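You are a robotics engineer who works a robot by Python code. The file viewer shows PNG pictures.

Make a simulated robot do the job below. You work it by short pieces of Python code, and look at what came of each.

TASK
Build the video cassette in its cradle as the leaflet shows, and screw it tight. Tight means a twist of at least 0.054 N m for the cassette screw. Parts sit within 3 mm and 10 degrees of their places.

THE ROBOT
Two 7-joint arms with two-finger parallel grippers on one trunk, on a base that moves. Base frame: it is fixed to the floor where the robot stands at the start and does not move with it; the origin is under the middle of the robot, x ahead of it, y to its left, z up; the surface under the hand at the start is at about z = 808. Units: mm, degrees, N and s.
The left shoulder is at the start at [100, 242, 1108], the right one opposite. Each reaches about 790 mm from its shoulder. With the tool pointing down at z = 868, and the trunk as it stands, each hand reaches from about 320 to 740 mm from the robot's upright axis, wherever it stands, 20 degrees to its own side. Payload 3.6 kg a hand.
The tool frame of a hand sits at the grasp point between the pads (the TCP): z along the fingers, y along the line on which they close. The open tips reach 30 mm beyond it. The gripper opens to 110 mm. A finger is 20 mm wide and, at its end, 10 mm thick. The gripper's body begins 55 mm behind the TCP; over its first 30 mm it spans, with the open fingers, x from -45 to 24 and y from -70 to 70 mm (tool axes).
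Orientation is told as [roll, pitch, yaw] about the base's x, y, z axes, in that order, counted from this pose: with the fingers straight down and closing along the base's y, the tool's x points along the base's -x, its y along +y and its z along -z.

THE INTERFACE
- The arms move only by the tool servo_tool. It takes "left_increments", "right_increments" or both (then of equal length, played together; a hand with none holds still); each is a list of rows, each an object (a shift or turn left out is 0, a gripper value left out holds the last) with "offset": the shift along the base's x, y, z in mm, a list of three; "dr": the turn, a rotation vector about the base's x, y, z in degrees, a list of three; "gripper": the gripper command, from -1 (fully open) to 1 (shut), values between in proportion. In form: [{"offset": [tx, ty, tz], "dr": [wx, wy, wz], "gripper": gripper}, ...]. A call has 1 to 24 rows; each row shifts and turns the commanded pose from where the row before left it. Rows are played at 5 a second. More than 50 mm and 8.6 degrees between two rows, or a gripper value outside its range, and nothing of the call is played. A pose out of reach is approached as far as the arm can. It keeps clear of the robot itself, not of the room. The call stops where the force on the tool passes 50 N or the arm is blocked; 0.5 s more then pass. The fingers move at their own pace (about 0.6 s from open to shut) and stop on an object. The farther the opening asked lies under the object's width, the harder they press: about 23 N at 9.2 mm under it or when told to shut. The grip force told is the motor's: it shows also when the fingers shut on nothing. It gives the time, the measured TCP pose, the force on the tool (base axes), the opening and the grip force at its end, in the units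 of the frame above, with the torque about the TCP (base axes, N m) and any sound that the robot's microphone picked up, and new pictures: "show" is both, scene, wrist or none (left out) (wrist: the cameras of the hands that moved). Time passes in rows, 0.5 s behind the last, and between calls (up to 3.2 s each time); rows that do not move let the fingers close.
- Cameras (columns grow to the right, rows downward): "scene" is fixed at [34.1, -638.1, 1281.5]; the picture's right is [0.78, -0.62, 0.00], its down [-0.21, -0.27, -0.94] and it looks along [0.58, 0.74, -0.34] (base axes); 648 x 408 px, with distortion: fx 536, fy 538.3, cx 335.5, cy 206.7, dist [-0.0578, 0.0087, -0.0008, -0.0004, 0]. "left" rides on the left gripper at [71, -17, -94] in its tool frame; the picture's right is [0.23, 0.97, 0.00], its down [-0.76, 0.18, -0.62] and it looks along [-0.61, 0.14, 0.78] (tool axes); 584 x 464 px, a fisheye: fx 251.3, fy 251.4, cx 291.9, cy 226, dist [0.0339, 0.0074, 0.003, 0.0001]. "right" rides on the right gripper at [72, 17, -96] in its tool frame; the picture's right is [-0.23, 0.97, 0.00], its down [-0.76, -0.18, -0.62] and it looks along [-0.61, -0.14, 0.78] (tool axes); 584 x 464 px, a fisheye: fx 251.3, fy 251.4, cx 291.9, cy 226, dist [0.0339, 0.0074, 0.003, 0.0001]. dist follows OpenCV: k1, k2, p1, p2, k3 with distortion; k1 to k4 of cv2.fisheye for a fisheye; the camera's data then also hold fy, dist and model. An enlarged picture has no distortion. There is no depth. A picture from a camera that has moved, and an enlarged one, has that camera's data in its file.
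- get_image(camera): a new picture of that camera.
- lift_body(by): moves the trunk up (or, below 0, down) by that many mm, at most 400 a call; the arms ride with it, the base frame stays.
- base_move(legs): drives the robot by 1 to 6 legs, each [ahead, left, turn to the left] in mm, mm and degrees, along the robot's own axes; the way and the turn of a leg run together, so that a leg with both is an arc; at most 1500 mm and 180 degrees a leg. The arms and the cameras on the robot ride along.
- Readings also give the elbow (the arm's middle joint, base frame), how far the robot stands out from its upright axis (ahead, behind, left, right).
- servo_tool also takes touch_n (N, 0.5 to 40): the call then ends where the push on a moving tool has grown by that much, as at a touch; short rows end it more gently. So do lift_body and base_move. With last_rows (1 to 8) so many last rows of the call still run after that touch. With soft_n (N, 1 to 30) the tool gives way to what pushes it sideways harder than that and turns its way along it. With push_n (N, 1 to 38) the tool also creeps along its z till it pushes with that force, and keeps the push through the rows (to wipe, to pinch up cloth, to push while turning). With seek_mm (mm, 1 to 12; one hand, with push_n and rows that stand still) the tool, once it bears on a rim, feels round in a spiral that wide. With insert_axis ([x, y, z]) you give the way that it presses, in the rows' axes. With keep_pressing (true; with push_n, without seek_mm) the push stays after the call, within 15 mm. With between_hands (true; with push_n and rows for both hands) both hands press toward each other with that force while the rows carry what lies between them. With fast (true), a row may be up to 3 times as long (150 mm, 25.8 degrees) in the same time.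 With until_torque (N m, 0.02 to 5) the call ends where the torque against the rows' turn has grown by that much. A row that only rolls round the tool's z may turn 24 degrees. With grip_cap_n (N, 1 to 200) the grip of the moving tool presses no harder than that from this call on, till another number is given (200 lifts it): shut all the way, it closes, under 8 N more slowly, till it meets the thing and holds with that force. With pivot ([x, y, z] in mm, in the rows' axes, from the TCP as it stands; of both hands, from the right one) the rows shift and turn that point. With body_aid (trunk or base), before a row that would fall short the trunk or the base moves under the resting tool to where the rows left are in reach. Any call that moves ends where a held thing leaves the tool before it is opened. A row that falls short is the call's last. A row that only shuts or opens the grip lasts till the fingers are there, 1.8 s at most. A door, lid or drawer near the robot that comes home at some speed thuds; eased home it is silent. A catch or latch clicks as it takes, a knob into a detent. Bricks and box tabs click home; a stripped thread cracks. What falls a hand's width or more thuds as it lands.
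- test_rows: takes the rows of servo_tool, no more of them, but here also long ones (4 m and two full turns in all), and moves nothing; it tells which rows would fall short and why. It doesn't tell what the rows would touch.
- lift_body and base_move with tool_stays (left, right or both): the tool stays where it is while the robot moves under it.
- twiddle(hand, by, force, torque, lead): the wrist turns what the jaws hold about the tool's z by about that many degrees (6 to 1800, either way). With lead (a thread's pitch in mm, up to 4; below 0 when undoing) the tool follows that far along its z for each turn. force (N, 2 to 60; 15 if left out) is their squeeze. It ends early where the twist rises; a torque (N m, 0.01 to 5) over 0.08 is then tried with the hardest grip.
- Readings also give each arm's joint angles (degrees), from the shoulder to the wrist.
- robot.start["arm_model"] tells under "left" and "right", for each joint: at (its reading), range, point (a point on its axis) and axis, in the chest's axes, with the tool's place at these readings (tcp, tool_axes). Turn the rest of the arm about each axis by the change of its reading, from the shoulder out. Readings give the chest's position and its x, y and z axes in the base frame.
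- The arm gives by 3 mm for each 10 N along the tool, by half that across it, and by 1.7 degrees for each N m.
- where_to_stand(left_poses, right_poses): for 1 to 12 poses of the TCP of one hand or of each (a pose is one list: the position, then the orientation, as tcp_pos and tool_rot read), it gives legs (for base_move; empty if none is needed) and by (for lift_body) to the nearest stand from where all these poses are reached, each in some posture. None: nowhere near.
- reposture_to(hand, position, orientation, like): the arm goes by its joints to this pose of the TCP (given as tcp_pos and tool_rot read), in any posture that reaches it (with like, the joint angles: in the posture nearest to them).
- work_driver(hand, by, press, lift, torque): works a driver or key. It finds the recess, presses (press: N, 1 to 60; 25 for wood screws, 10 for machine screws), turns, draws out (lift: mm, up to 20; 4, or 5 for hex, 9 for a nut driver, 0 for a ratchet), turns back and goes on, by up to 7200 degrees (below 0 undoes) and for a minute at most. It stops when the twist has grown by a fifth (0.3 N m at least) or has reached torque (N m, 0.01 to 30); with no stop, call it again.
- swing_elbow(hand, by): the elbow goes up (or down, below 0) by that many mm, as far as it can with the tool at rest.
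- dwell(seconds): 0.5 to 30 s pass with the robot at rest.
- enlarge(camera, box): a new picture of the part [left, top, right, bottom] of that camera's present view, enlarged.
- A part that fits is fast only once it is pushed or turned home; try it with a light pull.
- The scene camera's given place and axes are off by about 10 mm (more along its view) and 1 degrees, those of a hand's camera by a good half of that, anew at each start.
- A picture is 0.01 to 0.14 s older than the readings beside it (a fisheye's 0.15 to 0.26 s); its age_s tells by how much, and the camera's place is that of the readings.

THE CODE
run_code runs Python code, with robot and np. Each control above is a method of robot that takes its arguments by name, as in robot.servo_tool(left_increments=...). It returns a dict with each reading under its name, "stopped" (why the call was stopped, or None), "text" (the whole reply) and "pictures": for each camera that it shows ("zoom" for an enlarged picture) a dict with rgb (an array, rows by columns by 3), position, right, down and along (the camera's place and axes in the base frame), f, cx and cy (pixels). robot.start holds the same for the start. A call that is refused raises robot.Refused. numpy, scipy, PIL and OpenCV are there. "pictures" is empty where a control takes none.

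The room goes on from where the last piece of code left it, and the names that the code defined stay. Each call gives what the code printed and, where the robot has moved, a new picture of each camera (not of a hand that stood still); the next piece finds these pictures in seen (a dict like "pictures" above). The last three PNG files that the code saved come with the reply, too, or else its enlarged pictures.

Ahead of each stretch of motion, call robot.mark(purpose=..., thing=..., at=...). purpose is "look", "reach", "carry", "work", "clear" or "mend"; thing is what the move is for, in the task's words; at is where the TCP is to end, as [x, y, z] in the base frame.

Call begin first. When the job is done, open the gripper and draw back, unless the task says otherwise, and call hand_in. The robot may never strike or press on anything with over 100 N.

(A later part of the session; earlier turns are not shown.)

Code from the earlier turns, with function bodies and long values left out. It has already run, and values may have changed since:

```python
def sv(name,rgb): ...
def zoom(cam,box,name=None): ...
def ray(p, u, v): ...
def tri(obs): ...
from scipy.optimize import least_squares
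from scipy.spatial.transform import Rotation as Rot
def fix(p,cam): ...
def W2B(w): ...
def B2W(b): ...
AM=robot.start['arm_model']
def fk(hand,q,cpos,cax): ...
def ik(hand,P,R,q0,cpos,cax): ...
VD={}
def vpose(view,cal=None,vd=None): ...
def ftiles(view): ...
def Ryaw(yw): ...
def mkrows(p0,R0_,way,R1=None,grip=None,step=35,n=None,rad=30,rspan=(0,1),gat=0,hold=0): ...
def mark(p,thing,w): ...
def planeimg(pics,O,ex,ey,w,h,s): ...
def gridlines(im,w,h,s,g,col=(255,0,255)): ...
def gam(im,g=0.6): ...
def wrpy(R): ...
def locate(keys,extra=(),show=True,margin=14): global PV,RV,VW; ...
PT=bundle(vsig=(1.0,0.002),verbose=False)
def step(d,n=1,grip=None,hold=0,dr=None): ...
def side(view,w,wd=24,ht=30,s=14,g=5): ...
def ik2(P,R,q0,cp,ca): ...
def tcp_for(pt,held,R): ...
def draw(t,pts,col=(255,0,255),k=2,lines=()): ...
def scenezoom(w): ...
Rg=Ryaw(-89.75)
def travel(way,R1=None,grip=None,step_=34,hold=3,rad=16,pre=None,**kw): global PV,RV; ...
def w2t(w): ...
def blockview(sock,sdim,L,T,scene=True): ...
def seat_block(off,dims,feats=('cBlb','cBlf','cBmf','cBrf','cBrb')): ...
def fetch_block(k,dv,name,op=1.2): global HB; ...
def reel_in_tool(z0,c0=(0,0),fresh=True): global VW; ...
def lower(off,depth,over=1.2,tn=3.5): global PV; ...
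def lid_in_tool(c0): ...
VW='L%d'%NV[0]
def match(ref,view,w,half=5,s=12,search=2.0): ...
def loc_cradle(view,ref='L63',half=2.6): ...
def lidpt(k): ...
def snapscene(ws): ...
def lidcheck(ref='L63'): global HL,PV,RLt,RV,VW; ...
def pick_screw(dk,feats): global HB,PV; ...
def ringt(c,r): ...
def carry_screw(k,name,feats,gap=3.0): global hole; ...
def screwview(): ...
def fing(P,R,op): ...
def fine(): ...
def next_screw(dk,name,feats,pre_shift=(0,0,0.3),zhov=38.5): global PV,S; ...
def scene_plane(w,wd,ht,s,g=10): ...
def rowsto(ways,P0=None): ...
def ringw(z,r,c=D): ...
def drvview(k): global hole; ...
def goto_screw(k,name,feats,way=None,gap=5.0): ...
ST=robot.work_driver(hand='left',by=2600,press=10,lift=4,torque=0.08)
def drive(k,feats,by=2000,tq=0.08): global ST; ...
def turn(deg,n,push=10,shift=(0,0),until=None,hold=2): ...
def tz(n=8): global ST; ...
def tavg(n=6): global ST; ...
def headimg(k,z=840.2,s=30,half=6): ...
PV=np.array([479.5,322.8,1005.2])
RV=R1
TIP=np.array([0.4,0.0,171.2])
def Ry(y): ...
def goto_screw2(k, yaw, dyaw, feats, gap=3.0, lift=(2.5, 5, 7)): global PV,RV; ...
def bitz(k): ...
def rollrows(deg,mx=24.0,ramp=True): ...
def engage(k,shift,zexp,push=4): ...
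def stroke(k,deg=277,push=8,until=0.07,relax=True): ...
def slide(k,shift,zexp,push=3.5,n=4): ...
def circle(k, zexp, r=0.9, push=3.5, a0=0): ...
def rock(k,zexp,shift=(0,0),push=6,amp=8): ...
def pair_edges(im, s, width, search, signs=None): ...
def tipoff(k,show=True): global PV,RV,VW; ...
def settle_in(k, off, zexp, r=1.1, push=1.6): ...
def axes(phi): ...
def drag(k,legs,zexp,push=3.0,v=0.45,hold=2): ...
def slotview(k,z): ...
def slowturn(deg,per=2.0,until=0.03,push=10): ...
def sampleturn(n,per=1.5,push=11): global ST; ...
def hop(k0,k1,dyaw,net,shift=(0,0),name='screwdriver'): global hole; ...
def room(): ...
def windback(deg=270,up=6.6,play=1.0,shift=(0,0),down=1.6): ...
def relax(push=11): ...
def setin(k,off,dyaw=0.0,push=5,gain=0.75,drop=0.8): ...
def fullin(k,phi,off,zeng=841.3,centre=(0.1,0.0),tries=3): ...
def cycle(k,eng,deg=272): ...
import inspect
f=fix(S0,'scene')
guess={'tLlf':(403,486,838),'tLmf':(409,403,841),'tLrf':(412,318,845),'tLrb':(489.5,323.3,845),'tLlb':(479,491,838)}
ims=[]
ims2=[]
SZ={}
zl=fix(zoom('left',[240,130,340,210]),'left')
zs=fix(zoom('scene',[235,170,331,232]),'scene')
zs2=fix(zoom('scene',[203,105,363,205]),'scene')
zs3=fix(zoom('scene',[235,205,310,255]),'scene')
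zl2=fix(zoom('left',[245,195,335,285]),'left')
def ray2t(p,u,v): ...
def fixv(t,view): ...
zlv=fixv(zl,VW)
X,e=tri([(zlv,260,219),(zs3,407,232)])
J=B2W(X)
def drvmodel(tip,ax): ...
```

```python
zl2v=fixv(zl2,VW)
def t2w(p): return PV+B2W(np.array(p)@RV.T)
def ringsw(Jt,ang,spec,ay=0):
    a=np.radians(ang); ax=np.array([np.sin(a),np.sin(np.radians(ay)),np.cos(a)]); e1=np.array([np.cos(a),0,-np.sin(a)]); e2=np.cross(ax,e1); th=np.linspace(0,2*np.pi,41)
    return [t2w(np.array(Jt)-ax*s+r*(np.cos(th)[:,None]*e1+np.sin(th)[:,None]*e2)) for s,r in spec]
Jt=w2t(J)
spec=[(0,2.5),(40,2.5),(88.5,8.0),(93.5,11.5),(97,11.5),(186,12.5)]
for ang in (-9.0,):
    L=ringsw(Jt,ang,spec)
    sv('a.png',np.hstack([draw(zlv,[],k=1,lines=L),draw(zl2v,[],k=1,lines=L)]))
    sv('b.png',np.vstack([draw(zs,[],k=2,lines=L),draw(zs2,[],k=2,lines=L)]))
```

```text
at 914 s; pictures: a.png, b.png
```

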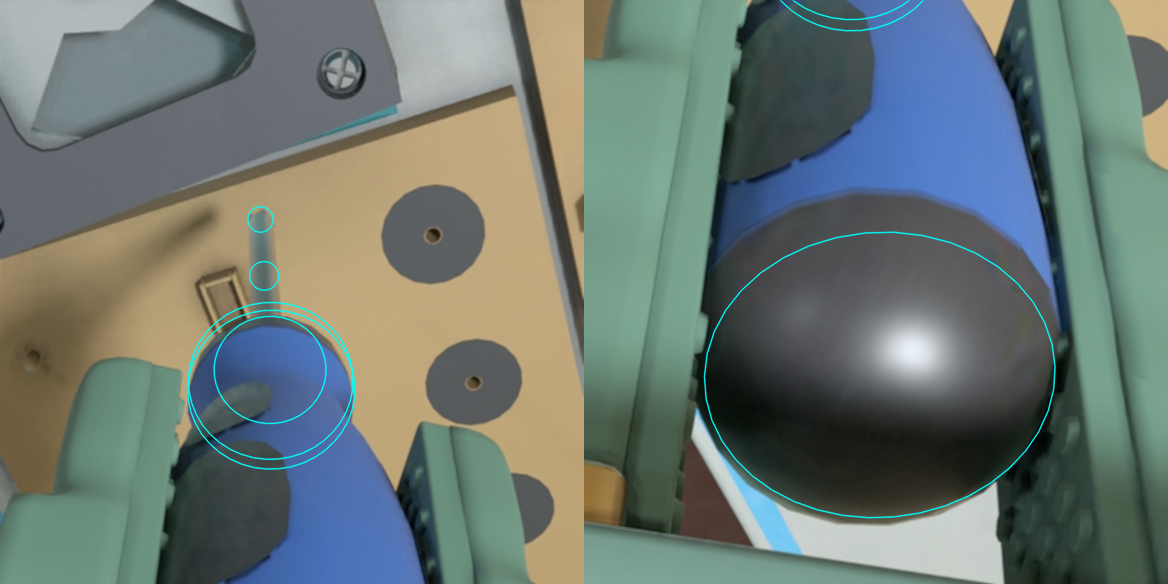

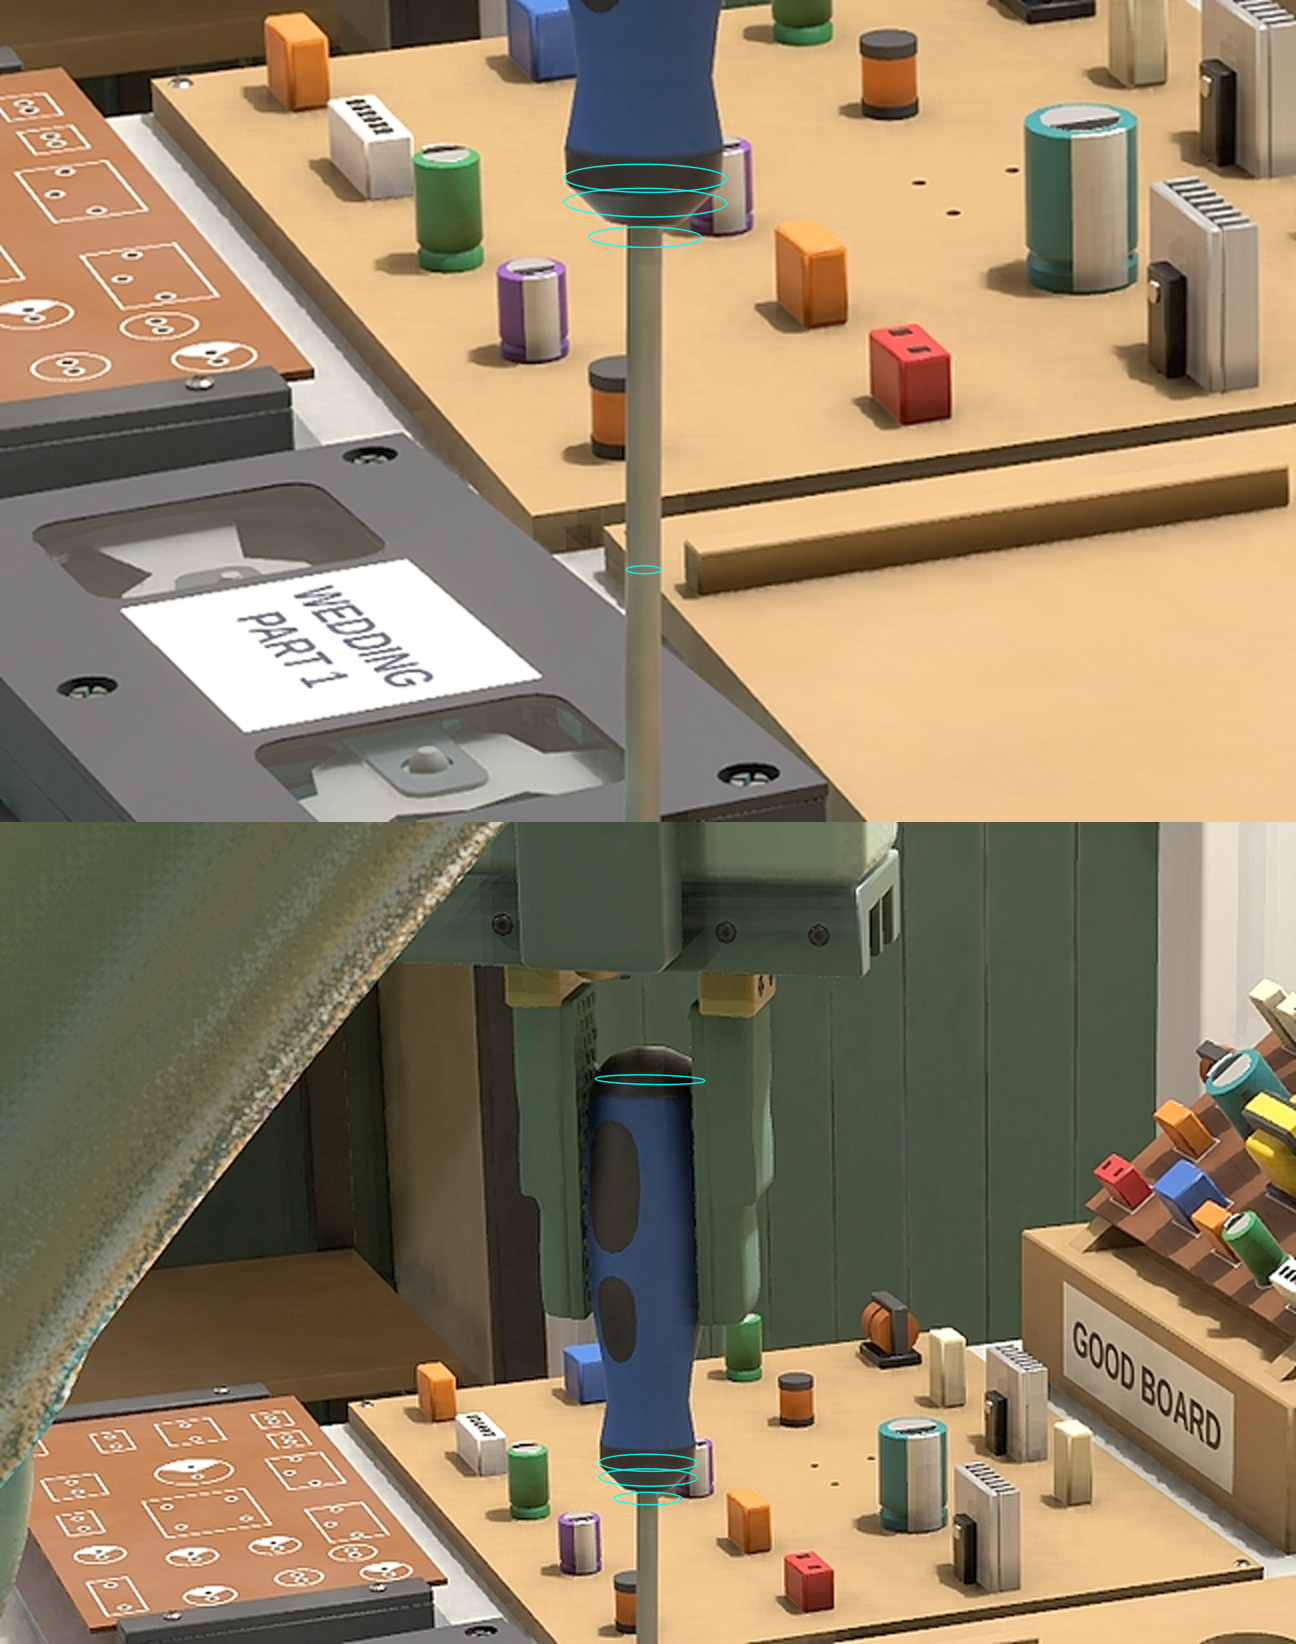

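```python
a=np.radians(-9.0); axd=np.array([np.sin(a),0,np.cos(a)]); tipt=Jt+6.8*axd
Rd=Rg@Rot.from_rotvec([0,-a,0]).as_matrix(); print(B2W(Rd@axd),wrpy(Rd),tipt)
HB=np.array([563.5,38.0,874.9])
tg=tcp_for(HB+[0,0,9],tipt,Rd); print(tg)
mark('mend','screwdriver',tg)
travel([PV+[4,-14,40],tg+[-25,70,14],tg+[0,0,10],tg],Rd,step_=38,hold=3,rad=30)
locate(['d4','d5','bs2'],extra=[HB,HB+[0,0,20]],margin=20)
tw=t2w(tipt); print('tip',tw,'axis',B2W(RV@axd))
sv('a.png',np.hstack([scene_plane([563.5,38,895],40,70,14,g=5),side(VW,[563.5,38,895],40,70,14)]))
```

```text
[ 0.  0. -1.] [ -0.     9.   -89.75] [-25.58   0.26 165.33]
[ 563.24   37.4  1051.2 ]
Traceback (most recent call last):
  File "code237", line 6, in <module>
    travel([PV+[4,-14,40],tg+[-25,70,14],tg+[0,0,10],tg],Rd,step_=38,hold=3,rad=30)
    ~~~~~~^^^^^^^^^^^^^^^^^^^^^^^^^^^^^^^^^^^^^^^^^^^^^^^^^^^^^^^^^^^^^^^^^^^^^^^^^
  File "code69", line 12, in travel
    assert 'every row' in tr,tr
           ^^^^^^^^^^^^^^^^^
AssertionError: left hand would fall short: row 7, 8, 9, 10, 11 (row 7: joint 2 at its end (1 is at the shoulder); short by 5.0 mm and 0.0 degrees; another posture of the arm reaches the last pose; with body_aid the robot looks for a place from which the rows are in reach)
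at 914 s; pictures: scene
```

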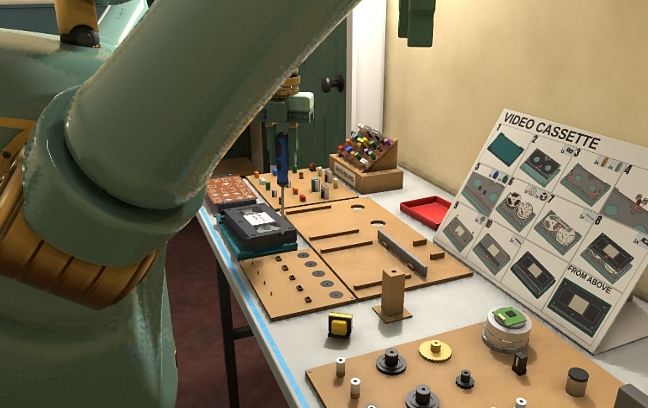

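```python
def trows(way,R1,grip=None,step_=34,hold=3,rad=16,P0=None,R0=None,**kw):
    way=[np.array(w,float) for w in way]; P0=PV.copy() if P0 is None else P0; R0=RV if R0 is None else R0
    last=way[-1]-way[-2] if len(way)>1 else way[-1]-P0; L=np.linalg.norm(last); tail=last/L*min(4.0,L*0.4); k=hold+2
    rows=mkrows(P0,R0,way[:-1]+[way[-1]-tail],R1,grip=grip,step=step_,rad=rad,hold=k,**kw)[:-k]
    return rows+step(tail*0.65,1)+step(tail*0.35,1,hold=hold)
for yw in (-60,-90,-120,-150,-170,170,150,-30,0):
    R_=Ryaw(yw)@Rot.from_rotvec([0,-a,0]).as_matrix(); tg=tcp_for(HB+[0,0,9],tipt,R_)
    rows=trows([PV+[4,-14,40],tg+[-25,70,10],tg+[0,0,7],tg],R_,step_=38,hold=0,rad=30)
    if len(rows)<23: rows+=step([0,0,-80],2)
    print(yw,len(rows),robot.test_rows(left_increments=rows)['text'][:260])
print(robot.start['arm_model']['left'])
```

```text
-60 16 left hand would fall short: row 7, 8, 9, 10, 11, 12 (row 7: joint 2 at its end (1 is at the shoulder); short by 6.0 mm and 1.0 degrees; another posture of the arm reaches the last pose; with body_aid the robot looks for a place from which the rows are in reach
-90 16 left hand would fall short: row 7, 8, 9, 10, 11, 12 (row 7: joint 2 at its end (1 is at the shoulder); short by 4.0 mm and 0.0 degrees; another posture of the arm reaches the last pose; with body_aid the robot looks for a place from which the rows are in reach
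-120 16 left hand would fall short: row 8, 9, 10, 11, 12 (row 8: joint 2 at its end (1 is at the shoulder); short by 34.0 mm and 1.0 degrees; another posture of the arm reaches the last pose; with body_aid the robot looks for a place from which the rows are in reach)
-150 16 left hand would fall short: row 8, 9, 10, 11 (row 8: joint 2 at its end (1 is at the shoulder); short by 27.0 mm and 3.0 degrees; another posture of the arm reaches the last pose; with body_aid the robot looks for a place from which the rows are in reach)
-170 16 left hand would fall short: row 8, 9, 10, 11, 12 (row 8: joint 2 at its end (1 is at the shoulder); short by 21.0 mm and 3.0 degrees; another posture of the arm reaches the last pose; with body_aid the robot looks for a place from which the rows are in reach)
170 16 left hand would fall short: row 8, 9, 10, 11 (row 8: joint 2 at its end (1 is at the shoulder); short by 14.0 mm and 3.0 degrees; another posture of the arm reaches the last pose; with body_aid the robot looks for a place from which the rows are in reach)
150 19 left hand would fall short: row 10, 11, 12, 13, 14 (row 10: joint 2 at its end (1 is at the shoulder); short by 8.0 mm and 2.0 degrees; another posture of the arm reaches the last pose; with body_aid the robot looks for a place from which the rows are in reach
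-30 19 left hand would fall short: row 9, 10, 11, 12, 13, 14 (row 9: joint 2 at its end (1 is at the shoulder); short by 11.0 mm and 3.0 degrees; another posture of the arm reaches the last pose; with body_aid the robot looks for a place from which the rows are in re
0 24 left hand would fall short: row 12, 13, 14, 15, 16, 17, 18, 19 (row 12: joint 2 at its end (1 is at the shoulder); short by 9.0 mm and 3.0 degrees; another posture of the arm reaches the last pose; with body_aid the robot looks for a place from which the rows 
{'at': [104.19, 71.16, -71.12, 120.7, 152.22, -136.25, 102.53], 'range': [[-66.0, 170.0], [-23.0, 147.0], [-147.0, 147.0], [2.0, 144.0], [-164.0, 164.0], [-164.0, 164.0], [-172.0, 172.0]], 'point': [[19.3, 173.5, 0.2], [19.3, 241.6, 0.2], [48.6, 330.2, 7.6], [140.0, 527.9, 40.5], [207.3, 478.4, 89.0], [308.8, 332.3, 170.9], [321.1, 332.3, 117.3]], 'axis': [[0.0, -1.0, -0.0001], [-0.2456, -0.0001, 0.9694], [-0.313, -0.9464, -0.0794], [0.5293, -0.1044, -0.842], [-0.5183, 0.7459, -0.4183], [-0.9358, 0.1876, 0.2983], [-0.2237, 0.0004, 0.9747]], 'slides': [False, False, False, False, False, False, False], 'tcp': [351.3, 332.2, -14.3], 'tool_axes': [[-0.9747, -0.0006, -0.2237], [-0.0005, 1.0, -0.0005], [0.2237, -0.0004, -0.9747]]}
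at 914 s; pictures: scene
```

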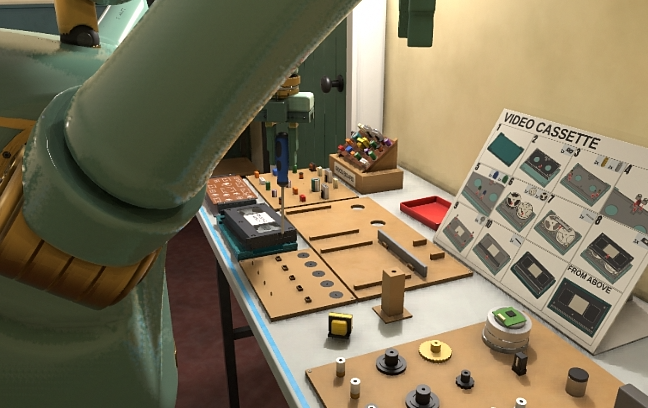

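```python
for yw in (-90,-120,-150):
    R_=Ryaw(yw)@Rot.from_rotvec([0,-a,0]).as_matrix(); tg=tcp_for(HB+[0,0,9],tipt,R_)
    for nm,way,st in [('slow',[PV+[4,-14,40],tg+[-25,70,10],tg+[0,0,7],tg],24),('fwd',[PV+[10,-10,40],[590,220,1060],tg+[20,50,10],tg+[0,0,7],tg],30),('low',[PV+[10,-14,20],[560,170,1020],tg+[0,50,7],tg+[0,0,5],tg],28)]:
        rows=trows(way,R_,step_=st,hold=0,rad=30)
        print(yw,nm,len(rows),robot.test_rows(left_increments=rows)['text'][:200])
```

```text
-90 slow 21 left hand would fall short: row 12, 13, 14, 15, 16, 17, 18 (row 12: joint 2 at its end (1 is at the shoulder); short by 24.0 mm and 2.0 degrees; another posture of the arm reaches the last pose; with 
-90 fwd 19 left hand would fall short: row 10, 11, 12, 13, 14, 15, 16 (row 10: joint 2 at its end (1 is at the shoulder); short by 21.0 mm and 2.0 degrees; another posture of the arm reaches the last pose; with 
-90 low 18 left hand would fall short: row 9, 10, 11, 12, 13, 14, 15 (row 9: joint 1, 2 at its end (1 is at the shoulder); short by 3.0 mm and 0.0 degrees; another posture of the arm reaches the last pose; with 
-120 slow 21 left hand would fall short: row 12, 13, 14, 15, 16, 17, 18 (row 12: joint 2 at its end (1 is at the shoulder); short by 19.0 mm and 1.0 degrees; another posture of the arm reaches the last pose; with 
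-120 fwd 19 left hand would fall short: row 10, 11, 12, 13, 14, 15, 16 (row 10: joint 2 at its end (1 is at the shoulder); short by 14.0 mm and 0.0 degrees; another posture of the arm reaches the last pose; with 
-120 low 18 left hand would fall short: row 10, 11, 12, 13, 14, 15 (row 10: joint 1, 2 at its end (1 is at the shoulder); short by 26.0 mm and 1.0 degrees; another posture of the arm reaches the last pose; with b
-150 slow 20 left hand would fall short: row 11, 12, 13, 14, 15, 16, 17 (row 11: joint 2 at its end (1 is at the shoulder); short by 3.0 mm and 0.0 degrees; another posture of the arm reaches the last pose; with b
-150 fwd 19 left hand would fall short: row 10, 11, 12, 13, 14, 15, 16 (row 10: joint 2 at its end (1 is at the shoulder); short by 5.0 mm and 0.0 degrees; another posture of the arm reaches the last pose; with b
-150 low 18 left hand would fall short: row 10, 11, 12, 13, 14, 15 (row 10: joint 2 at its end (1 is at the shoulder); short by 19.0 mm and 2.0 degrees; another posture of the arm reaches the last pose; with body
at 914 s; pictures: scene
```

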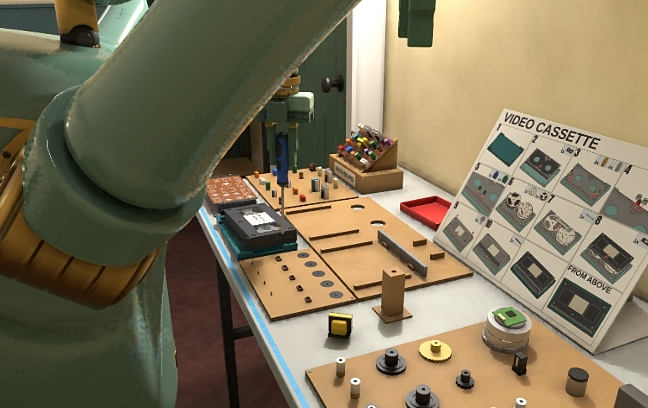

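```python
cp=np.array(ST['chest position']); ca=ST['chest axes']; q0=np.array(ST['left_joint angles']); rg=np.array(AM['left']['range'])
def family(Pw,R,q0,cp,ca,js=range(-60,111,15)):
    out=[]
    for j3 in js:
        def g(q):
            p,Rt,_=fk('left',q,cp,ca); return np.concatenate([p-W2B(Pw),5*np.degrees(Rot.from_matrix(Rt@R.T).as_rotvec()),[3*(q[2]-j3)]])
        s=least_squares(g,q0); q=s.x; m=np.minimum(q-rg[:,0],rg[:,1]-q).min()
        print('  ',q.round(0),'margin %.0f'%m,'err %.1f'%np.linalg.norm(s.fun),'elbow',B2W(fk('left',q,cp,ca)[2][3]).round(0))
print('now'); family(PV,RV,q0,cp,ca,range(0,91,15))
for yw in (-90,-150):
    R_=Ryaw(yw)@Rot.from_rotvec([0,-a,0]).as_matrix(); tg=tcp_for(HB+[0,0,9],tipt,R_)
    print(yw); family(tg,R_,q0,cp,ca,range(0,106,15))
print('trunk +60'); R_=Rd; family(tg,R_,q0,cp+[0,0,60],ca,range(0,106,15))
```

```text
now
   [ -6. 159.   0. 124. 162. -48. -91.] margin -12 err 0.0 elbow [ 275.  371. 1395.]
   [ -9. 138.  15. 124. 143. -67. -63.] margin 9 err 0.0 elbow [ 269.  463. 1337.]
   [-17. 125.  30. 124. 138. -84. -50.] margin 20 err 0.0 elbow [ 272.  507. 1280.]
   [-28. 118.  45. 124. 137. -96. -41.] margin 20 err 0.0 elbow [ 278.  527. 1237.]
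   [ -40.  114.   60.  124.  138. -105.  -35.] margin 20 err 0.0 elbow [ 283.  536. 1205.]
   [ -53.  112.   75.  124.  139. -113.  -30.] margin 13 err 0.0 elbow [ 288.  540. 1179.]
   [ -66.  111.   90.  124.  141. -120.  -25.] margin -0 err 0.0 elbow [ 293.  541. 1155.]
-90
   [-15. 222.  -0.  83. 234. -83. -58.] margin -75 err 0.0 elbow [ 289.   51. 1320.]
   [-17. 209.  15.  83. 211. -77. -45.] margin -62 err 0.0 elbow [ 313.  102. 1349.]
   [-23. 196.  30.  83. 188. -78. -29.] margin -49 err 0.0 elbow [ 347.  160. 1356.]
   [-31. 185.  45.  83. 170. -85. -12.] margin -38 err 0.0 elbow [ 384.  211. 1339.]
   [-41. 178.  60.  83. 158. -97.   3.] margin -31 err 0.0 elbow [ 416.  248. 1304.]
   [ -52.  173.   75.   83.  151. -112.   17.] margin -26 err 0.0 elbow [ 442.  269. 1260.]
   [ -63.  172.   90.   83.  149. -129.   31.] margin -25 err 0.0 elbow [ 460.  276. 1210.]
   [ -74.  173.  105.   83.  155. -153.   50.] margin -26 err 0.0 elbow [ 470.  270. 1158.]
-150
   [  -8.  226.    0.   92.  241.  -72. -129.] margin -79 err 0.0 elbow [ 260.   37. 1322.]
   [ -10.  210.   15.   92.  213.  -62. -115.] margin -63 err 0.0 elbow [ 286.   97. 1362.]
   [-17. 195.  30.  92. 183. -62. -93.] margin -48 err 0.0 elbow [ 326.  167. 1375.]
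   [-27. 182.  45.  92. 161. -71. -72.] margin -35 err 0.0 elbow [ 369.  227. 1356.]
   [-38. 174.  60.  92. 148. -85. -56.] margin -27 err 0.0 elbow [ 406.  269. 1318.]
   [ -50.  169.   75.   92.  141. -101.  -43.] margin -22 err 0.0 elbow [ 436.  292. 1269.]
   [ -62.  167.   90.   92.  138. -118.  -31.] margin -20 err 0.0 elbow [ 456.  300. 1215.]
   [ -74.  169.  105.   92.  140. -140.  -17.] margin -22 err 0.0 elbow [ 469.  292. 1159.]
trunk +60
   [-20. 224.   0.  86. 233. -73. -62.] margin -77 err 0.0 elbow [ 302.   42. 1360.]
   [-23. 210.  15.  86. 207. -66. -47.] margin -63 err 0.0 elbow [ 332.   96. 1390.]
   [-29. 196.  30.  86. 180. -68. -27.] margin -49 err 0.0 elbow [ 370.  158. 1394.]
   [-38. 185.  45.  86. 161. -77.  -9.] margin -38 err 0.0 elbow [ 407.  213. 1371.]
   [-48. 177.  60.  86. 148. -91.   6.] margin -30 err 0.0 elbow [ 436.  252. 1331.]
   [ -59.  172.   75.   86.  142. -107.   18.] margin -25 err 0.0 elbow [ 457.  274. 1281.]
   [ -71.  171.   90.   86.  139. -125.   31.] margin -24 err 0.0 elbow [ 469.  281. 1227.]
   [ -82.  172.  105.   86.  143. -148.   47.] margin -25 err 0.0 elbow [ 471.  274. 1171.]
at 914 s; pictures: none, as the robot has not moved
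```

```python
rng=np.random.default_rng(0)
def allsol(Pw,R,cp,ca,n=40):
    S=[]
    for i in range(n):
        q,e=ik('left',W2B(Pw),R,rng.uniform(rg[:,0],rg[:,1]),cp,ca)
        if e<1.0 and not any(np.abs(q-s).max()<25 for s in S): S.append(q)
    for q in S: print('  ',q.round(0),'elbow',B2W(fk('left',q,cp,ca)[2][3]).round(0))
print('vertical 1052'); allsol([563.4,37.5,1052],Rg,cp,ca); family([563.4,37.5,1052],Rg,q0,cp,ca,range(45,106,15))
print('vertical 972'); allsol([563.4,37.5,972],Rg,cp,ca); family([563.4,37.5,972],Rg,q0,cp,ca,range(45,106,15))
tg=tcp_for(HB+[0,0,9],tipt,Rd)
print('tilted'); allsol(tg,Rd,cp,ca)
print('shoulder',B2W(fk('left',q0,cp,ca)[2][1]), 'chest',B2W(cp))
```

```text
vertical 1052
   [ 114.   13.  -85.   87. -120.  122.  123.] elbow [ 461.  304. 1195.]
   [ 119.   13.  -91.   87.  144. -115.   22.] elbow [ 455.  305. 1216.]
   [ 137.    9. -117.   87.  -79.   90.  128.] elbow [ 420.  283. 1297.]
   [-30. 180.  45.  87. 170. -76. -17.] margin -33 err 0.0 elbow [ 383.  239. 1344.]
   [-40. 172.  60.  87. 156. -87.  -2.] margin -25 err 0.0 elbow [ 414.  276. 1307.]
   [ -51.  168.   75.   87.  148. -100.   11.] margin -21 err 0.0 elbow [ 439.  298. 1262.]
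   [ -62.  167.   90.   87.  144. -116.   23.] margin -20 err 0.0 elbow [ 457.  305. 1212.]
   [ -73.  168.  105.   87.  144. -135.   36.] margin -21 err 0.0 elbow [ 468.  298. 1160.]
vertical 972
   [ 116.   14. -101.   91. -107.   98.  135.] elbow [ 461.  306. 1195.]
   [ 115.   14. -100.   91.  133. -100.   16.] elbow [ 462.  307. 1191.]
   [  97.   13.  -77.   91.  130. -127.   31.] elbow [ 468.  305. 1107.]
   [-40. 180.  45.  91. 156. -66. -14.] margin -33 err 0.0 elbow [ 415.  241. 1305.]
   [-50. 172.  60.  91. 143. -79.   1.] margin -25 err 0.0 elbow [ 441.  280. 1261.]
   [-62. 167.  75.  91. 135. -95.  13.] margin -20 err 0.0 elbow [ 458.  303. 1208.]
   [ -73.  166.   90.   91.  131. -111.   23.] margin -19 err 0.0 elbow [ 467.  310. 1154.]
   [ -85.  167.  105.   91.  131. -130.   33.] margin -20 err 0.0 elbow [ 468.  303. 1098.]
tilted
   [ 125.    8. -100.   83. -109.  117.  123.] elbow [ 449.  274. 1243.]
   [ 128.    7. -105.   83.  151. -112.   17.] elbow [ 442.  270. 1259.]
shoulder [ 158.66  259.31 1126.16] chest [ 140.91   17.62 1129.9 ]
at 914 s; pictures: none, as the robot has not moved
```

```python
def simj(qa,qb,n=12):
    for t in np.linspace(0,1,n+1):
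        q=qa+(qb-qa)*t; p,R,pts=fk('left',q,cp,ca)
        print('  %.2f'%t,'tcp',B2W(p).round(0),'tip',B2W(p+R@tipt).round(0),'lean %.0f'%np.degrees(np.arccos(-(R@axd)[2])),'elbow',B2W(pts[3]).round(0),'wrist',B2W(pts[5]).round(0))
qa,e=ik2(W2B(PV+[0,-10,70]),RV,q0,cp,ca); print(qa,e)
for qs in ([128,7,-105,83,151,-112,17],[110,7,-80,83,155,-140,30],[140,5,-120,83,160,-95,5]):
    qb,e=ik2(W2B(tg+[0,0,30]),Rd,np.array(qs,float),cp,ca); print(qb,e); simj(qa,qb)
for dv in (-100,-150,-200):
    print('base shift',dv); c2=cp+W2B([0,dv,0]); family(tg,Rd,q0,c2,ca,range(45,91,15))
```

```text
[-10.16 128.53  33.38 119.34 152.   -93.52 -48.94] 0.0007247610186629547
[ 131.47    6.25 -104.38   79.93  156.15 -115.43   17.03] 0.0003619657906712321
  0.00 tcp [ 479.  314. 1076.] tip [466. 292. 910.] lean 9 elbow [ 257.  494. 1309.] wrist [ 479.  313. 1266.]
  0.08 tcp [ 479.  370. 1085.] tip [483. 325. 924.] lean 16 elbow [ 212.  529. 1277.] wrist [ 468.  394. 1274.]
  0.17 tcp [ 477.  408. 1077.] tip [495. 338. 926.] lean 26 elbow [ 183.  554. 1229.] wrist [ 455.  460. 1259.]
  0.25 tcp [ 480.  421. 1057.] tip [507. 328. 920.] lean 36 elbow [ 176.  568. 1174.] wrist [ 453.  503. 1226.]
  0.33 tcp [ 494.  409. 1033.] tip [522. 295. 914.] lean 45 elbow [ 191.  571. 1122.] wrist [ 468.  518. 1187.]
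  0.42 tcp [ 515.  373. 1015.] tip [535. 243. 912.] lean 52 elbow [ 226.  562. 1080.] wrist [ 500.  503. 1153.]
  0.50 tcp [ 539.  319. 1008.] tip [543. 180. 916.] lean 57 elbow [ 275.  541. 1055.] wrist [ 541.  460. 1136.]
  0.58 tcp [ 556.  254. 1013.] tip [540. 114. 923.] lean 57 elbow [ 330.  511. 1052.] wrist [ 581.  395. 1138.]
  0.67 tcp [ 564.  187. 1025.] tip [529.  57. 926.] lean 54 elbow [ 382.  472. 1071.] wrist [ 609.  315. 1159.]
  0.75 tcp [ 564.  127. 1039.] tip [517.  17. 922.] lean 46 elbow [ 424.  426. 1110.] wrist [ 620.  228. 1190.]
  0.83 tcp [ 559.   80. 1051.] tip [513.   0. 912.] lean 34 elbow [ 448.  375. 1162.] wrist [ 612.  144. 1222.]
  0.92 tcp [ 557.   50. 1063.] tip [527.   8. 904.] lean 18 elbow [ 451.  321. 1219.] wrist [ 590.   69. 1249.]
code242:4: RuntimeWarning: invalid value encountered in arccos
  print('  %.2f'%t,'tcp',B2W(p).round(0),'tip',B2W(p+R@tipt).round(0),'lean %.0f'%np.degrees(np.arccos(-(R@axd)[2])),'elbow',B2W(pts[3]).round(0),'wrist',B2W(pts[5]).round(0))
  1.00 tcp [ 563.   37. 1081.] tip [563.  38. 914.] lean nan elbow [ 434.  266. 1275.] wrist [ 563.    8. 1269.]
[ 116.98    7.33  -84.15   79.93  155.   -139.72   37.69] 0.0003095763142937264
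  0.00 tcp [ 479.  314. 1076.] tip [466. 292. 910.] lean 9 elbow [ 257.  494. 1309.] wrist [ 479.  313. 1266.]
  0.08 tcp [ 479.  371. 1086.] tip [481. 330. 924.] lean 14 elbow [ 215.  528. 1277.] wrist [ 469.  390. 1275.]
  0.17 tcp [ 474.  412. 1079.] tip [489. 350. 924.] lean 22 elbow [ 187.  553. 1231.] wrist [ 457.  454. 1263.]
  0.25 tcp [ 474.  431. 1058.] tip [496. 350. 914.] lean 31 elbow [ 178.  568. 1177.] wrist [ 453.  498. 1235.]
  0.33 tcp [ 483.  428. 1032.] tip [506. 327. 901.] lean 38 elbow [ 189.  571. 1124.] wrist [ 464.  519. 1198.]
  0.42 tcp [ 501.  402. 1010.] tip [518. 286. 890.] lean 45 elbow [ 219.  563. 1079.] wrist [ 491.  513. 1163.]
  0.50 tcp [524. 358. 996.] tip [529. 232. 886.] lean 49 elbow [ 263.  544. 1048.] wrist [ 529.  481. 1141.]
  0.58 tcp [547. 301. 995.] tip [534. 174. 887.] lean 50 elbow [ 315.  515. 1035.] wrist [ 570.  425. 1137.]
  0.67 tcp [ 563.  238. 1004.] tip [533. 118. 891.] lean 47 elbow [ 367.  477. 1042.] wrist [ 604.  351. 1151.]
  0.75 tcp [ 571.  175. 1021.] tip [530.  74. 894.] lean 41 elbow [ 413.  432. 1068.] wrist [ 622.  265. 1180.]
  0.83 tcp [ 571.  118. 1040.] tip [529.  45. 895.] lean 31 elbow [ 447.  381. 1109.] wrist [ 620.  175. 1214.]
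  0.92 tcp [ 567.   72. 1060.] tip [539.  33. 899.] lean 17 elbow [ 463.  327. 1159.] wrist [ 599.   87. 1246.]
  1.00 tcp [ 563.   37. 1081.] tip [563.  38. 914.] lean nan elbow [ 460.  272. 1211.] wrist [ 563.    8. 1269.]
[ 141.92    2.04 -119.51   79.93  162.97 -101.41    3.22] 0.0004470399676391059
  0.00 tcp [ 479.  314. 1076.] tip [466. 292. 910.] lean 9 elbow [ 257.  494. 1309.] wrist [ 479.  313. 1266.]
  0.08 tcp [ 479.  369. 1084.] tip [483. 319. 925.] lean 17 elbow [ 209.  530. 1275.] wrist [ 467.  398. 1272.]
  0.17 tcp [ 477.  403. 1075.] tip [496. 325. 928.] lean 29 elbow [ 180.  556. 1225.] wrist [ 454.  465. 1253.]
  0.25 tcp [ 483.  410. 1054.] tip [510. 305. 926.] lean 41 elbow [ 175.  569. 1168.] wrist [ 454.  505. 1215.]
  0.33 tcp [ 499.  389. 1032.] tip [526. 262. 927.] lean 51 elbow [ 195.  570. 1115.] wrist [ 473.  514. 1173.]
  0.42 tcp [ 522.  344. 1019.] tip [537. 201. 933.] lean 59 elbow [ 236.  559. 1075.] wrist [ 509.  489. 1141.]
  0.50 tcp [ 543.  281. 1019.] tip [538. 131. 945.] lean 64 elbow [ 290.  535. 1056.] wrist [ 553.  436. 1127.]
  0.58 tcp [ 554.  210. 1028.] tip [526.  62. 954.] lean 64 elbow [ 348.  501. 1063.] wrist [ 590.  362. 1136.]
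  0.67 tcp [ 554.  141. 1040.] tip [506.   6. 954.] lean 59 elbow [ 398.  458. 1092.] wrist [ 612.  276. 1161.]
  0.75 tcp [ 547.   85. 1049.] tip [487. -28. 941.] lean 50 elbow [ 433.  410. 1141.] wrist [ 615.  190. 1192.]
  0.83 tcp [ 541.   48. 1054.] tip [486. -33. 918.] lean 36 elbow [ 447.  356. 1201.] wrist [ 603.  113. 1221.]
  0.92 tcp [ 546.   32. 1060.] tip [511. -10. 902.] lean 19 elbow [ 438.  301. 1262.] wrist [ 583.   52. 1246.]
  1.00 tcp [ 563.   37. 1081.] tip [563.  38. 914.] lean nan elbow [ 407.  246. 1317.] wrist [ 563.    8. 1269.]
base shift -100
   [-30. 168.  45.  96. 159. -85. -11.] margin -21 err 0.0 elbow [ 380.  207. 1342.]
   [-40. 160.  60.  96. 151. -99.   2.] margin -13 err 0.0 elbow [ 406.  242. 1300.]
   [ -51.  156.   75.   96.  148. -114.   15.] margin -9 err 0.0 elbow [ 426.  262. 1254.]
   [ -63.  155.   90.   96.  149. -131.   28.] margin -8 err 0.0 elbow [ 442.  268. 1205.]
base shift -150
   [-30. 159.  45. 100. 154. -88. -12.] margin -12 err 0.0 elbow [ 373.  204. 1334.]
   [ -40.  152.   60.  100.  148. -102.    1.] margin -5 err 0.0 elbow [ 393.  236. 1290.]
   [ -51.  148.   75.  100.  147. -116.   12.] margin -1 err 0.0 elbow [ 410.  253. 1246.]
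   [ -63.  147.   90.  100.  149. -132.   24.] margin 0 err 0.0 elbow [ 424.  258. 1200.]
base shift -200
   [-30. 150.  45. 102. 150. -92. -13.] margin -3 err 0.0 elbow [ 362.  199. 1320.]
   [ -41.  143.   60.  102.  146. -105.   -1.] margin 4 err 0.0 elbow [ 377.  226. 1277.]
   [ -51.  140.   75.  102.  146. -119.    9.] margin 7 err 0.0 elbow [ 390.  240. 1235.]
   [ -63.  139.   90.  102.  149. -133.   20.] margin 3 err 0.0 elbow [ 402.  244. 1194.]
at 914 s; pictures: none, as the robot has not moved
```

```python
zl3=fixv(fix(zoom('left',[170,0,270,50]),'left'),VW)
HP={'tLlf':(401.3,486.8,838),'tLmf':(408.5,403.1,841),'tLrf':(413.1,318.9,845),'tLrb':(489.7,324.3,845),'tLlb':(477.9,491,838)}
ims=[];ims2=[]
yw=np.radians(3.6); eU=W2B([np.cos(yw),np.sin(yw),0]); eV=W2B([-np.sin(yw),np.cos(yw),0])
for k,g in HP.items():
    g=np.array(g,float)
    acc=[]
    for i in range(4):
        t=scenezoom(g); P=W2B(g); d=P-t['position']; d[2]=0; d/=np.linalg.norm(d); exx=np.array([d[1],-d[0],0])
        acc.append(planeimg([t],P,exx,[0,0,-1],12,7,22).astype(float))
    ims.append(gam(np.mean(acc,0).astype(np.uint8),0.7))
    ims2.append(gam(planeimg(ftiles(VW)+[zl3],W2B(g),-eV,-eU,12,12,22),0.7))
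sv('a.png',np.vstack([np.hstack(ims),np.hstack(ims2)]))
```

```text
at 914 s; pictures: a.png
```

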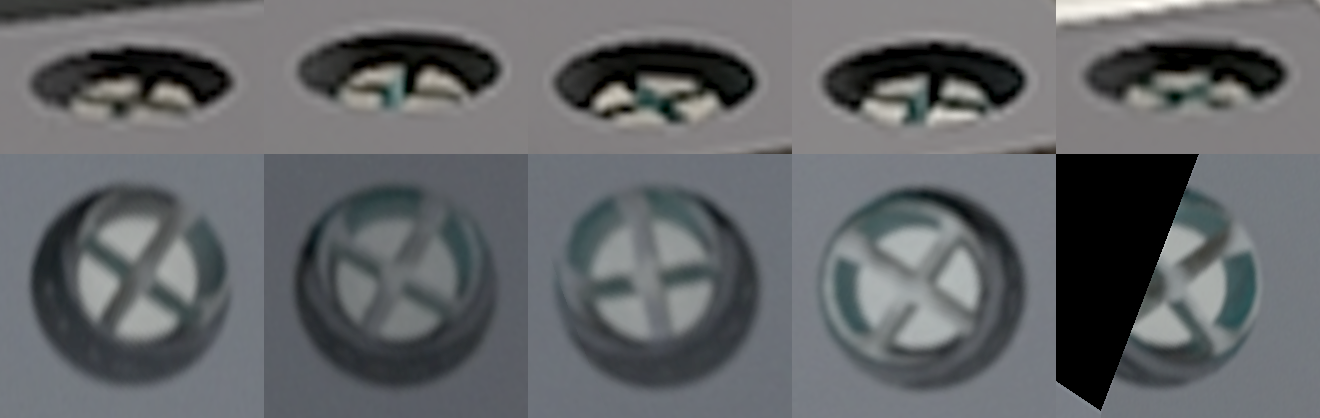

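```python
oh=B2W(vpose(VW)[0]); osc=B2W(f['position'])
KEYS=['tLlf','tLmf','tLrf','tLrb','tLlb']
Rs0=Rot.from_euler('z',0.26,degrees=True).as_matrix(); SGw=np.array([440.65,407.32,812.32])
HL={k:Rs0.T@(PT[k]-SGw) for k in KEYS}; print({k:v.round(1) for k,v in HL.items()})
def fitcas(obs):
    def g(x):
        R=Rot.from_rotvec(np.radians(x[3:])).as_matrix(); r=[]
        for k,o,p in obs:
            d=np.array(p,float)-o; d/=np.linalg.norm(d); X=x[:3]+R@HL[k]-o; r.append(X-d*(X@d))
        return np.concatenate(r)
    s=least_squares(g,np.r_[SGw,0,0,0]); print('pose',s.x.round(2),'res',np.linalg.norm(s.fun.reshape(-1,3),axis=1).round(2)); return s.x
obs=[('tLlf',oh,(401.3,486.8,838)),('tLmf',oh,(408.5,403.1,841)),('tLrf',oh,(413.1,318.9,845)),('tLrb',oh,(489.7,324.3,845)),
     ('tLlf',osc,(401.1,485.9,838)),('tLmf',osc,(408.8,403.6,841)),('tLrf',osc,(412.7,318.2,845)),('tLrb',osc,(489.6,323.7,845)),('tLlb',osc,(477.9,490.8,838))]
xc=fitcas(obs)
def cw(x,p): return x[:3]+np.array(p,float)@Rot.from_rotvec(np.radians(x[3:])).as_matrix().T
BOT=[(-55.5,93.7,0),(47.5,93.7,0),(47.5,-93.7,0),(-55.5,-93.7,0),(-55.5,93.7,0)]
TOP=[(-47.5,93.7,25.1),(47.5,93.7,25.1),(47.5,-93.7,25.1),(-47.5,-93.7,25.1),(-47.5,93.7,25.1)]
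print(cw(xc,BOT)); print(cw(np.r_[SGw,0,0,0.26],BOT))
zs3=fix(zoom('scene',[225,212,305,262]),'scene'); zs4=fix(zoom('scene',[205,190,285,240]),'scene')
sv('a.png',np.vstack([draw(z_,[],k=2,lines=[cw(xc,BOT),cw(xc,TOP)]) for z_ in (zs3,zs4)]))
```

```text
{'tLlf': array([-38.7,  84.2,  25.1]), 'tLmf': array([-37.1,  -0.3,  25.1]), 'tLrf': array([-38.5, -84.8,  25.1]), 'tLrb': array([ 38.5, -84.7,  25.1]), 'tLlb': array([38.3, 84.3, 25.1])}
pose [445.67 404.77 816.02  -2.48  -0.04   3.86] res [0.3  0.06 0.12 0.17 0.05 0.11 0.11 0.1  0.22]
[[383.99 494.44 812.01]
 [486.76 501.37 811.93]
 [499.36 314.57 820.04]
 [396.59 307.64 820.12]
 [383.99 494.44 812.01]]
[[384.73 500.77 812.32]
 [487.72 501.23 812.32]
 [488.57 313.84 812.32]
 [385.58 313.37 812.32]
 [384.73 500.77 812.32]]
at 914 s; pictures: a.png
```

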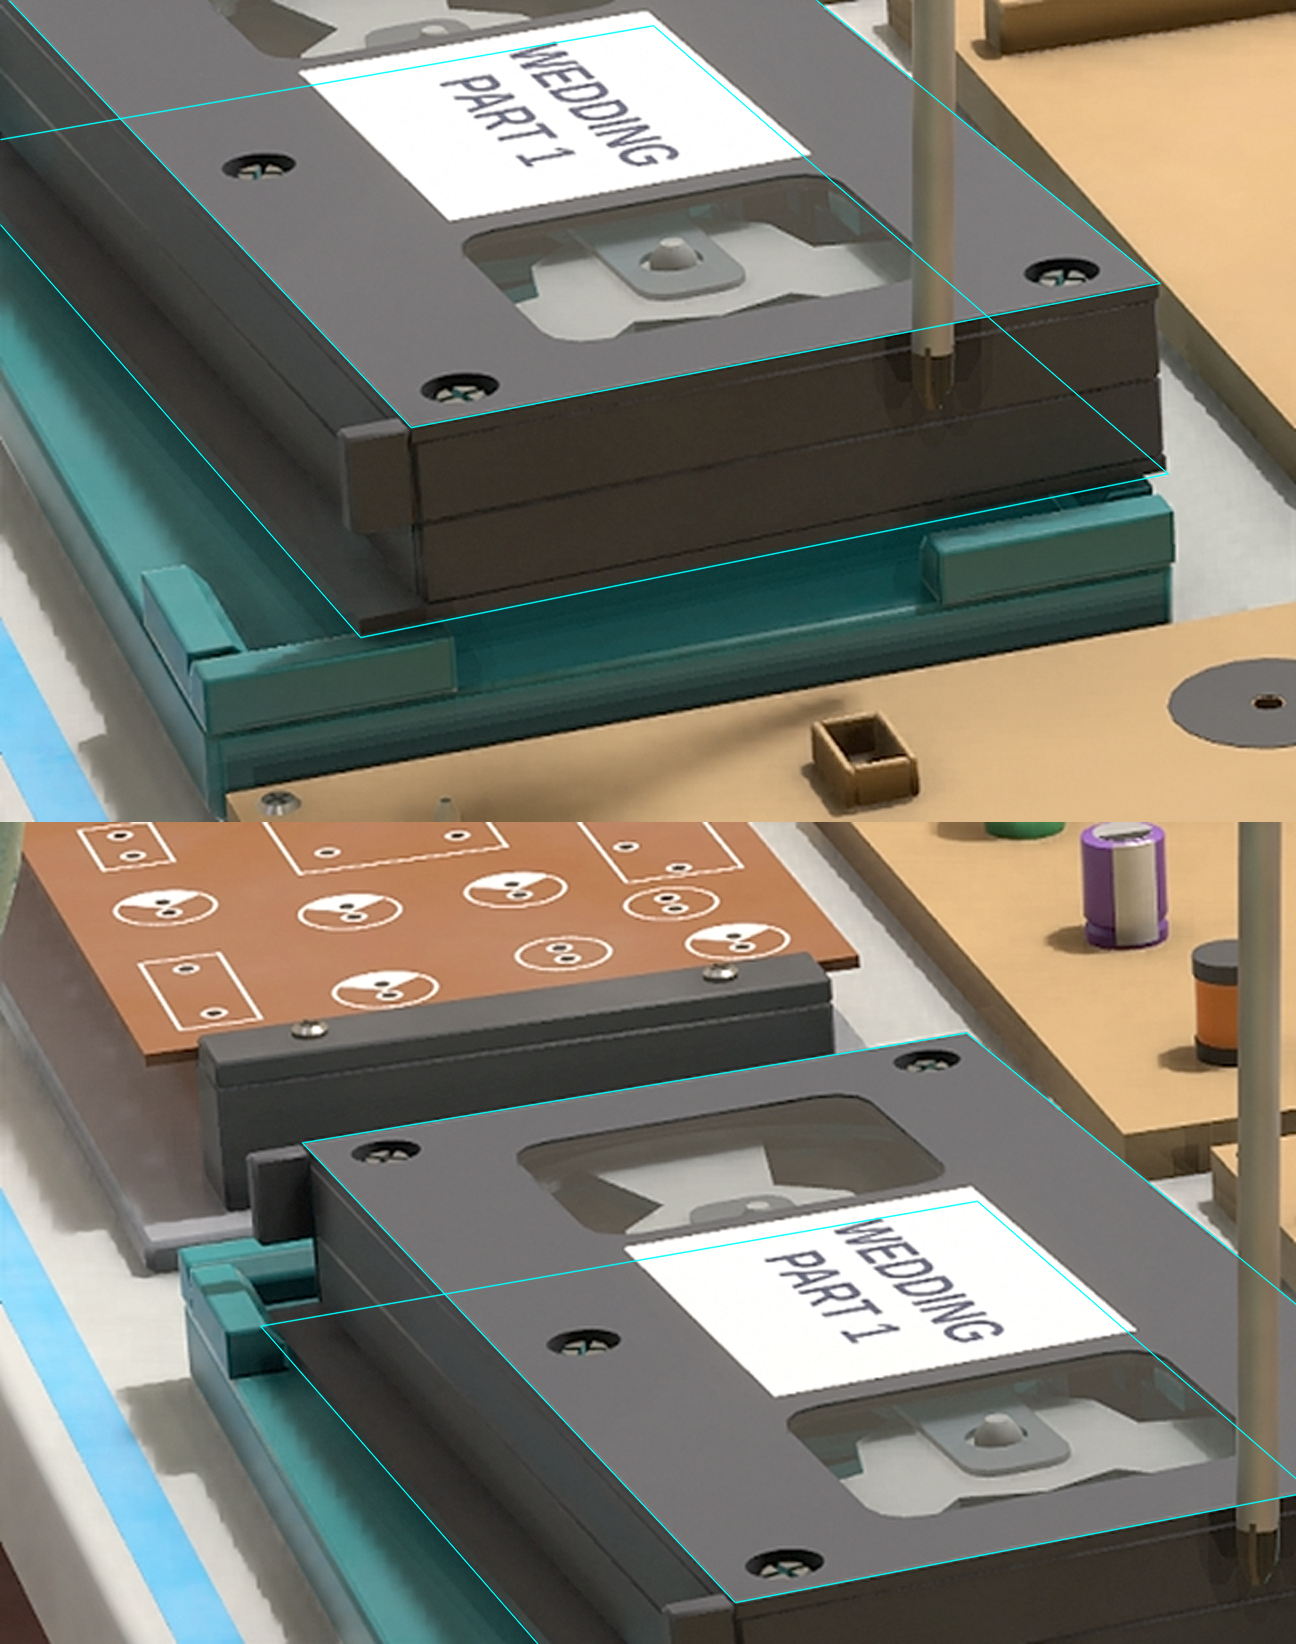

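```python
upw=-B2W(RV@axd); print(upw)
edge=cw(xc,(-38,-93.7,25.1)); Jz=835.0
sl=upw[:2]/upw[2]*(edge[2]-Jz)
J1=np.r_[edge[:2]+np.array([np.sin(np.radians(3.86)),-np.cos(np.radians(3.86))])*(2.55+2.5)-sl,Jz]; print(edge,J1,J1-J)
P1=PV+(J1-J)
mark('mend','video cassette',P1+[-10,8,0])
travel([PV+(J1-J)*[0.8,1,0.6]+[0,-3,0],P1],None,step_=20,hold=3,rad=10)
zs3=fix(zoom('scene',[225,212,305,262]),'scene')
locate(['d1','d2','d3','bs1'],extra=[edge,PT['tLrf'],PT['tLrb']],margin=20,show=False)
sv('a.png',draw(zs3,[t2w(Jt),t2w(tipt)],k=2,lines=[cw(xc,BOT),cw(xc,TOP)]))
print(t2w(Jt))
```

```text
[0.08 0.13 0.99]
[414.   309.9  845.19] [413.5 303.5 835. ] [-52.99   0.63 -12.05]
t 915.4 W [425.89 324.83 993.6 ] rot [   0.    0. -121.] F [ 0.44 -0.5  -1.  ] T [-0.01 -0.    0.01] open 25.6 gf 22.5 stop None
    ["left joints allow a turn about the tool's z of: [140.0, -240.0]"]
   aim [426.07 324.41 993.64]
L232 vis [426.83 324.72 992.34] [  -0.06   -0.07 -120.88] | reading-vis [-0.94  0.11  1.26] | cam corr [ 0.16 -0.42 -0.83] [0.06 0.05 0.09] {'d1': 0.8, 'd2': 0.3, 'd3': 0.9, 'bs1': 1.1}
[414.24 303.47 833.75]
at 915 s; pictures: scene, left, a.png
```

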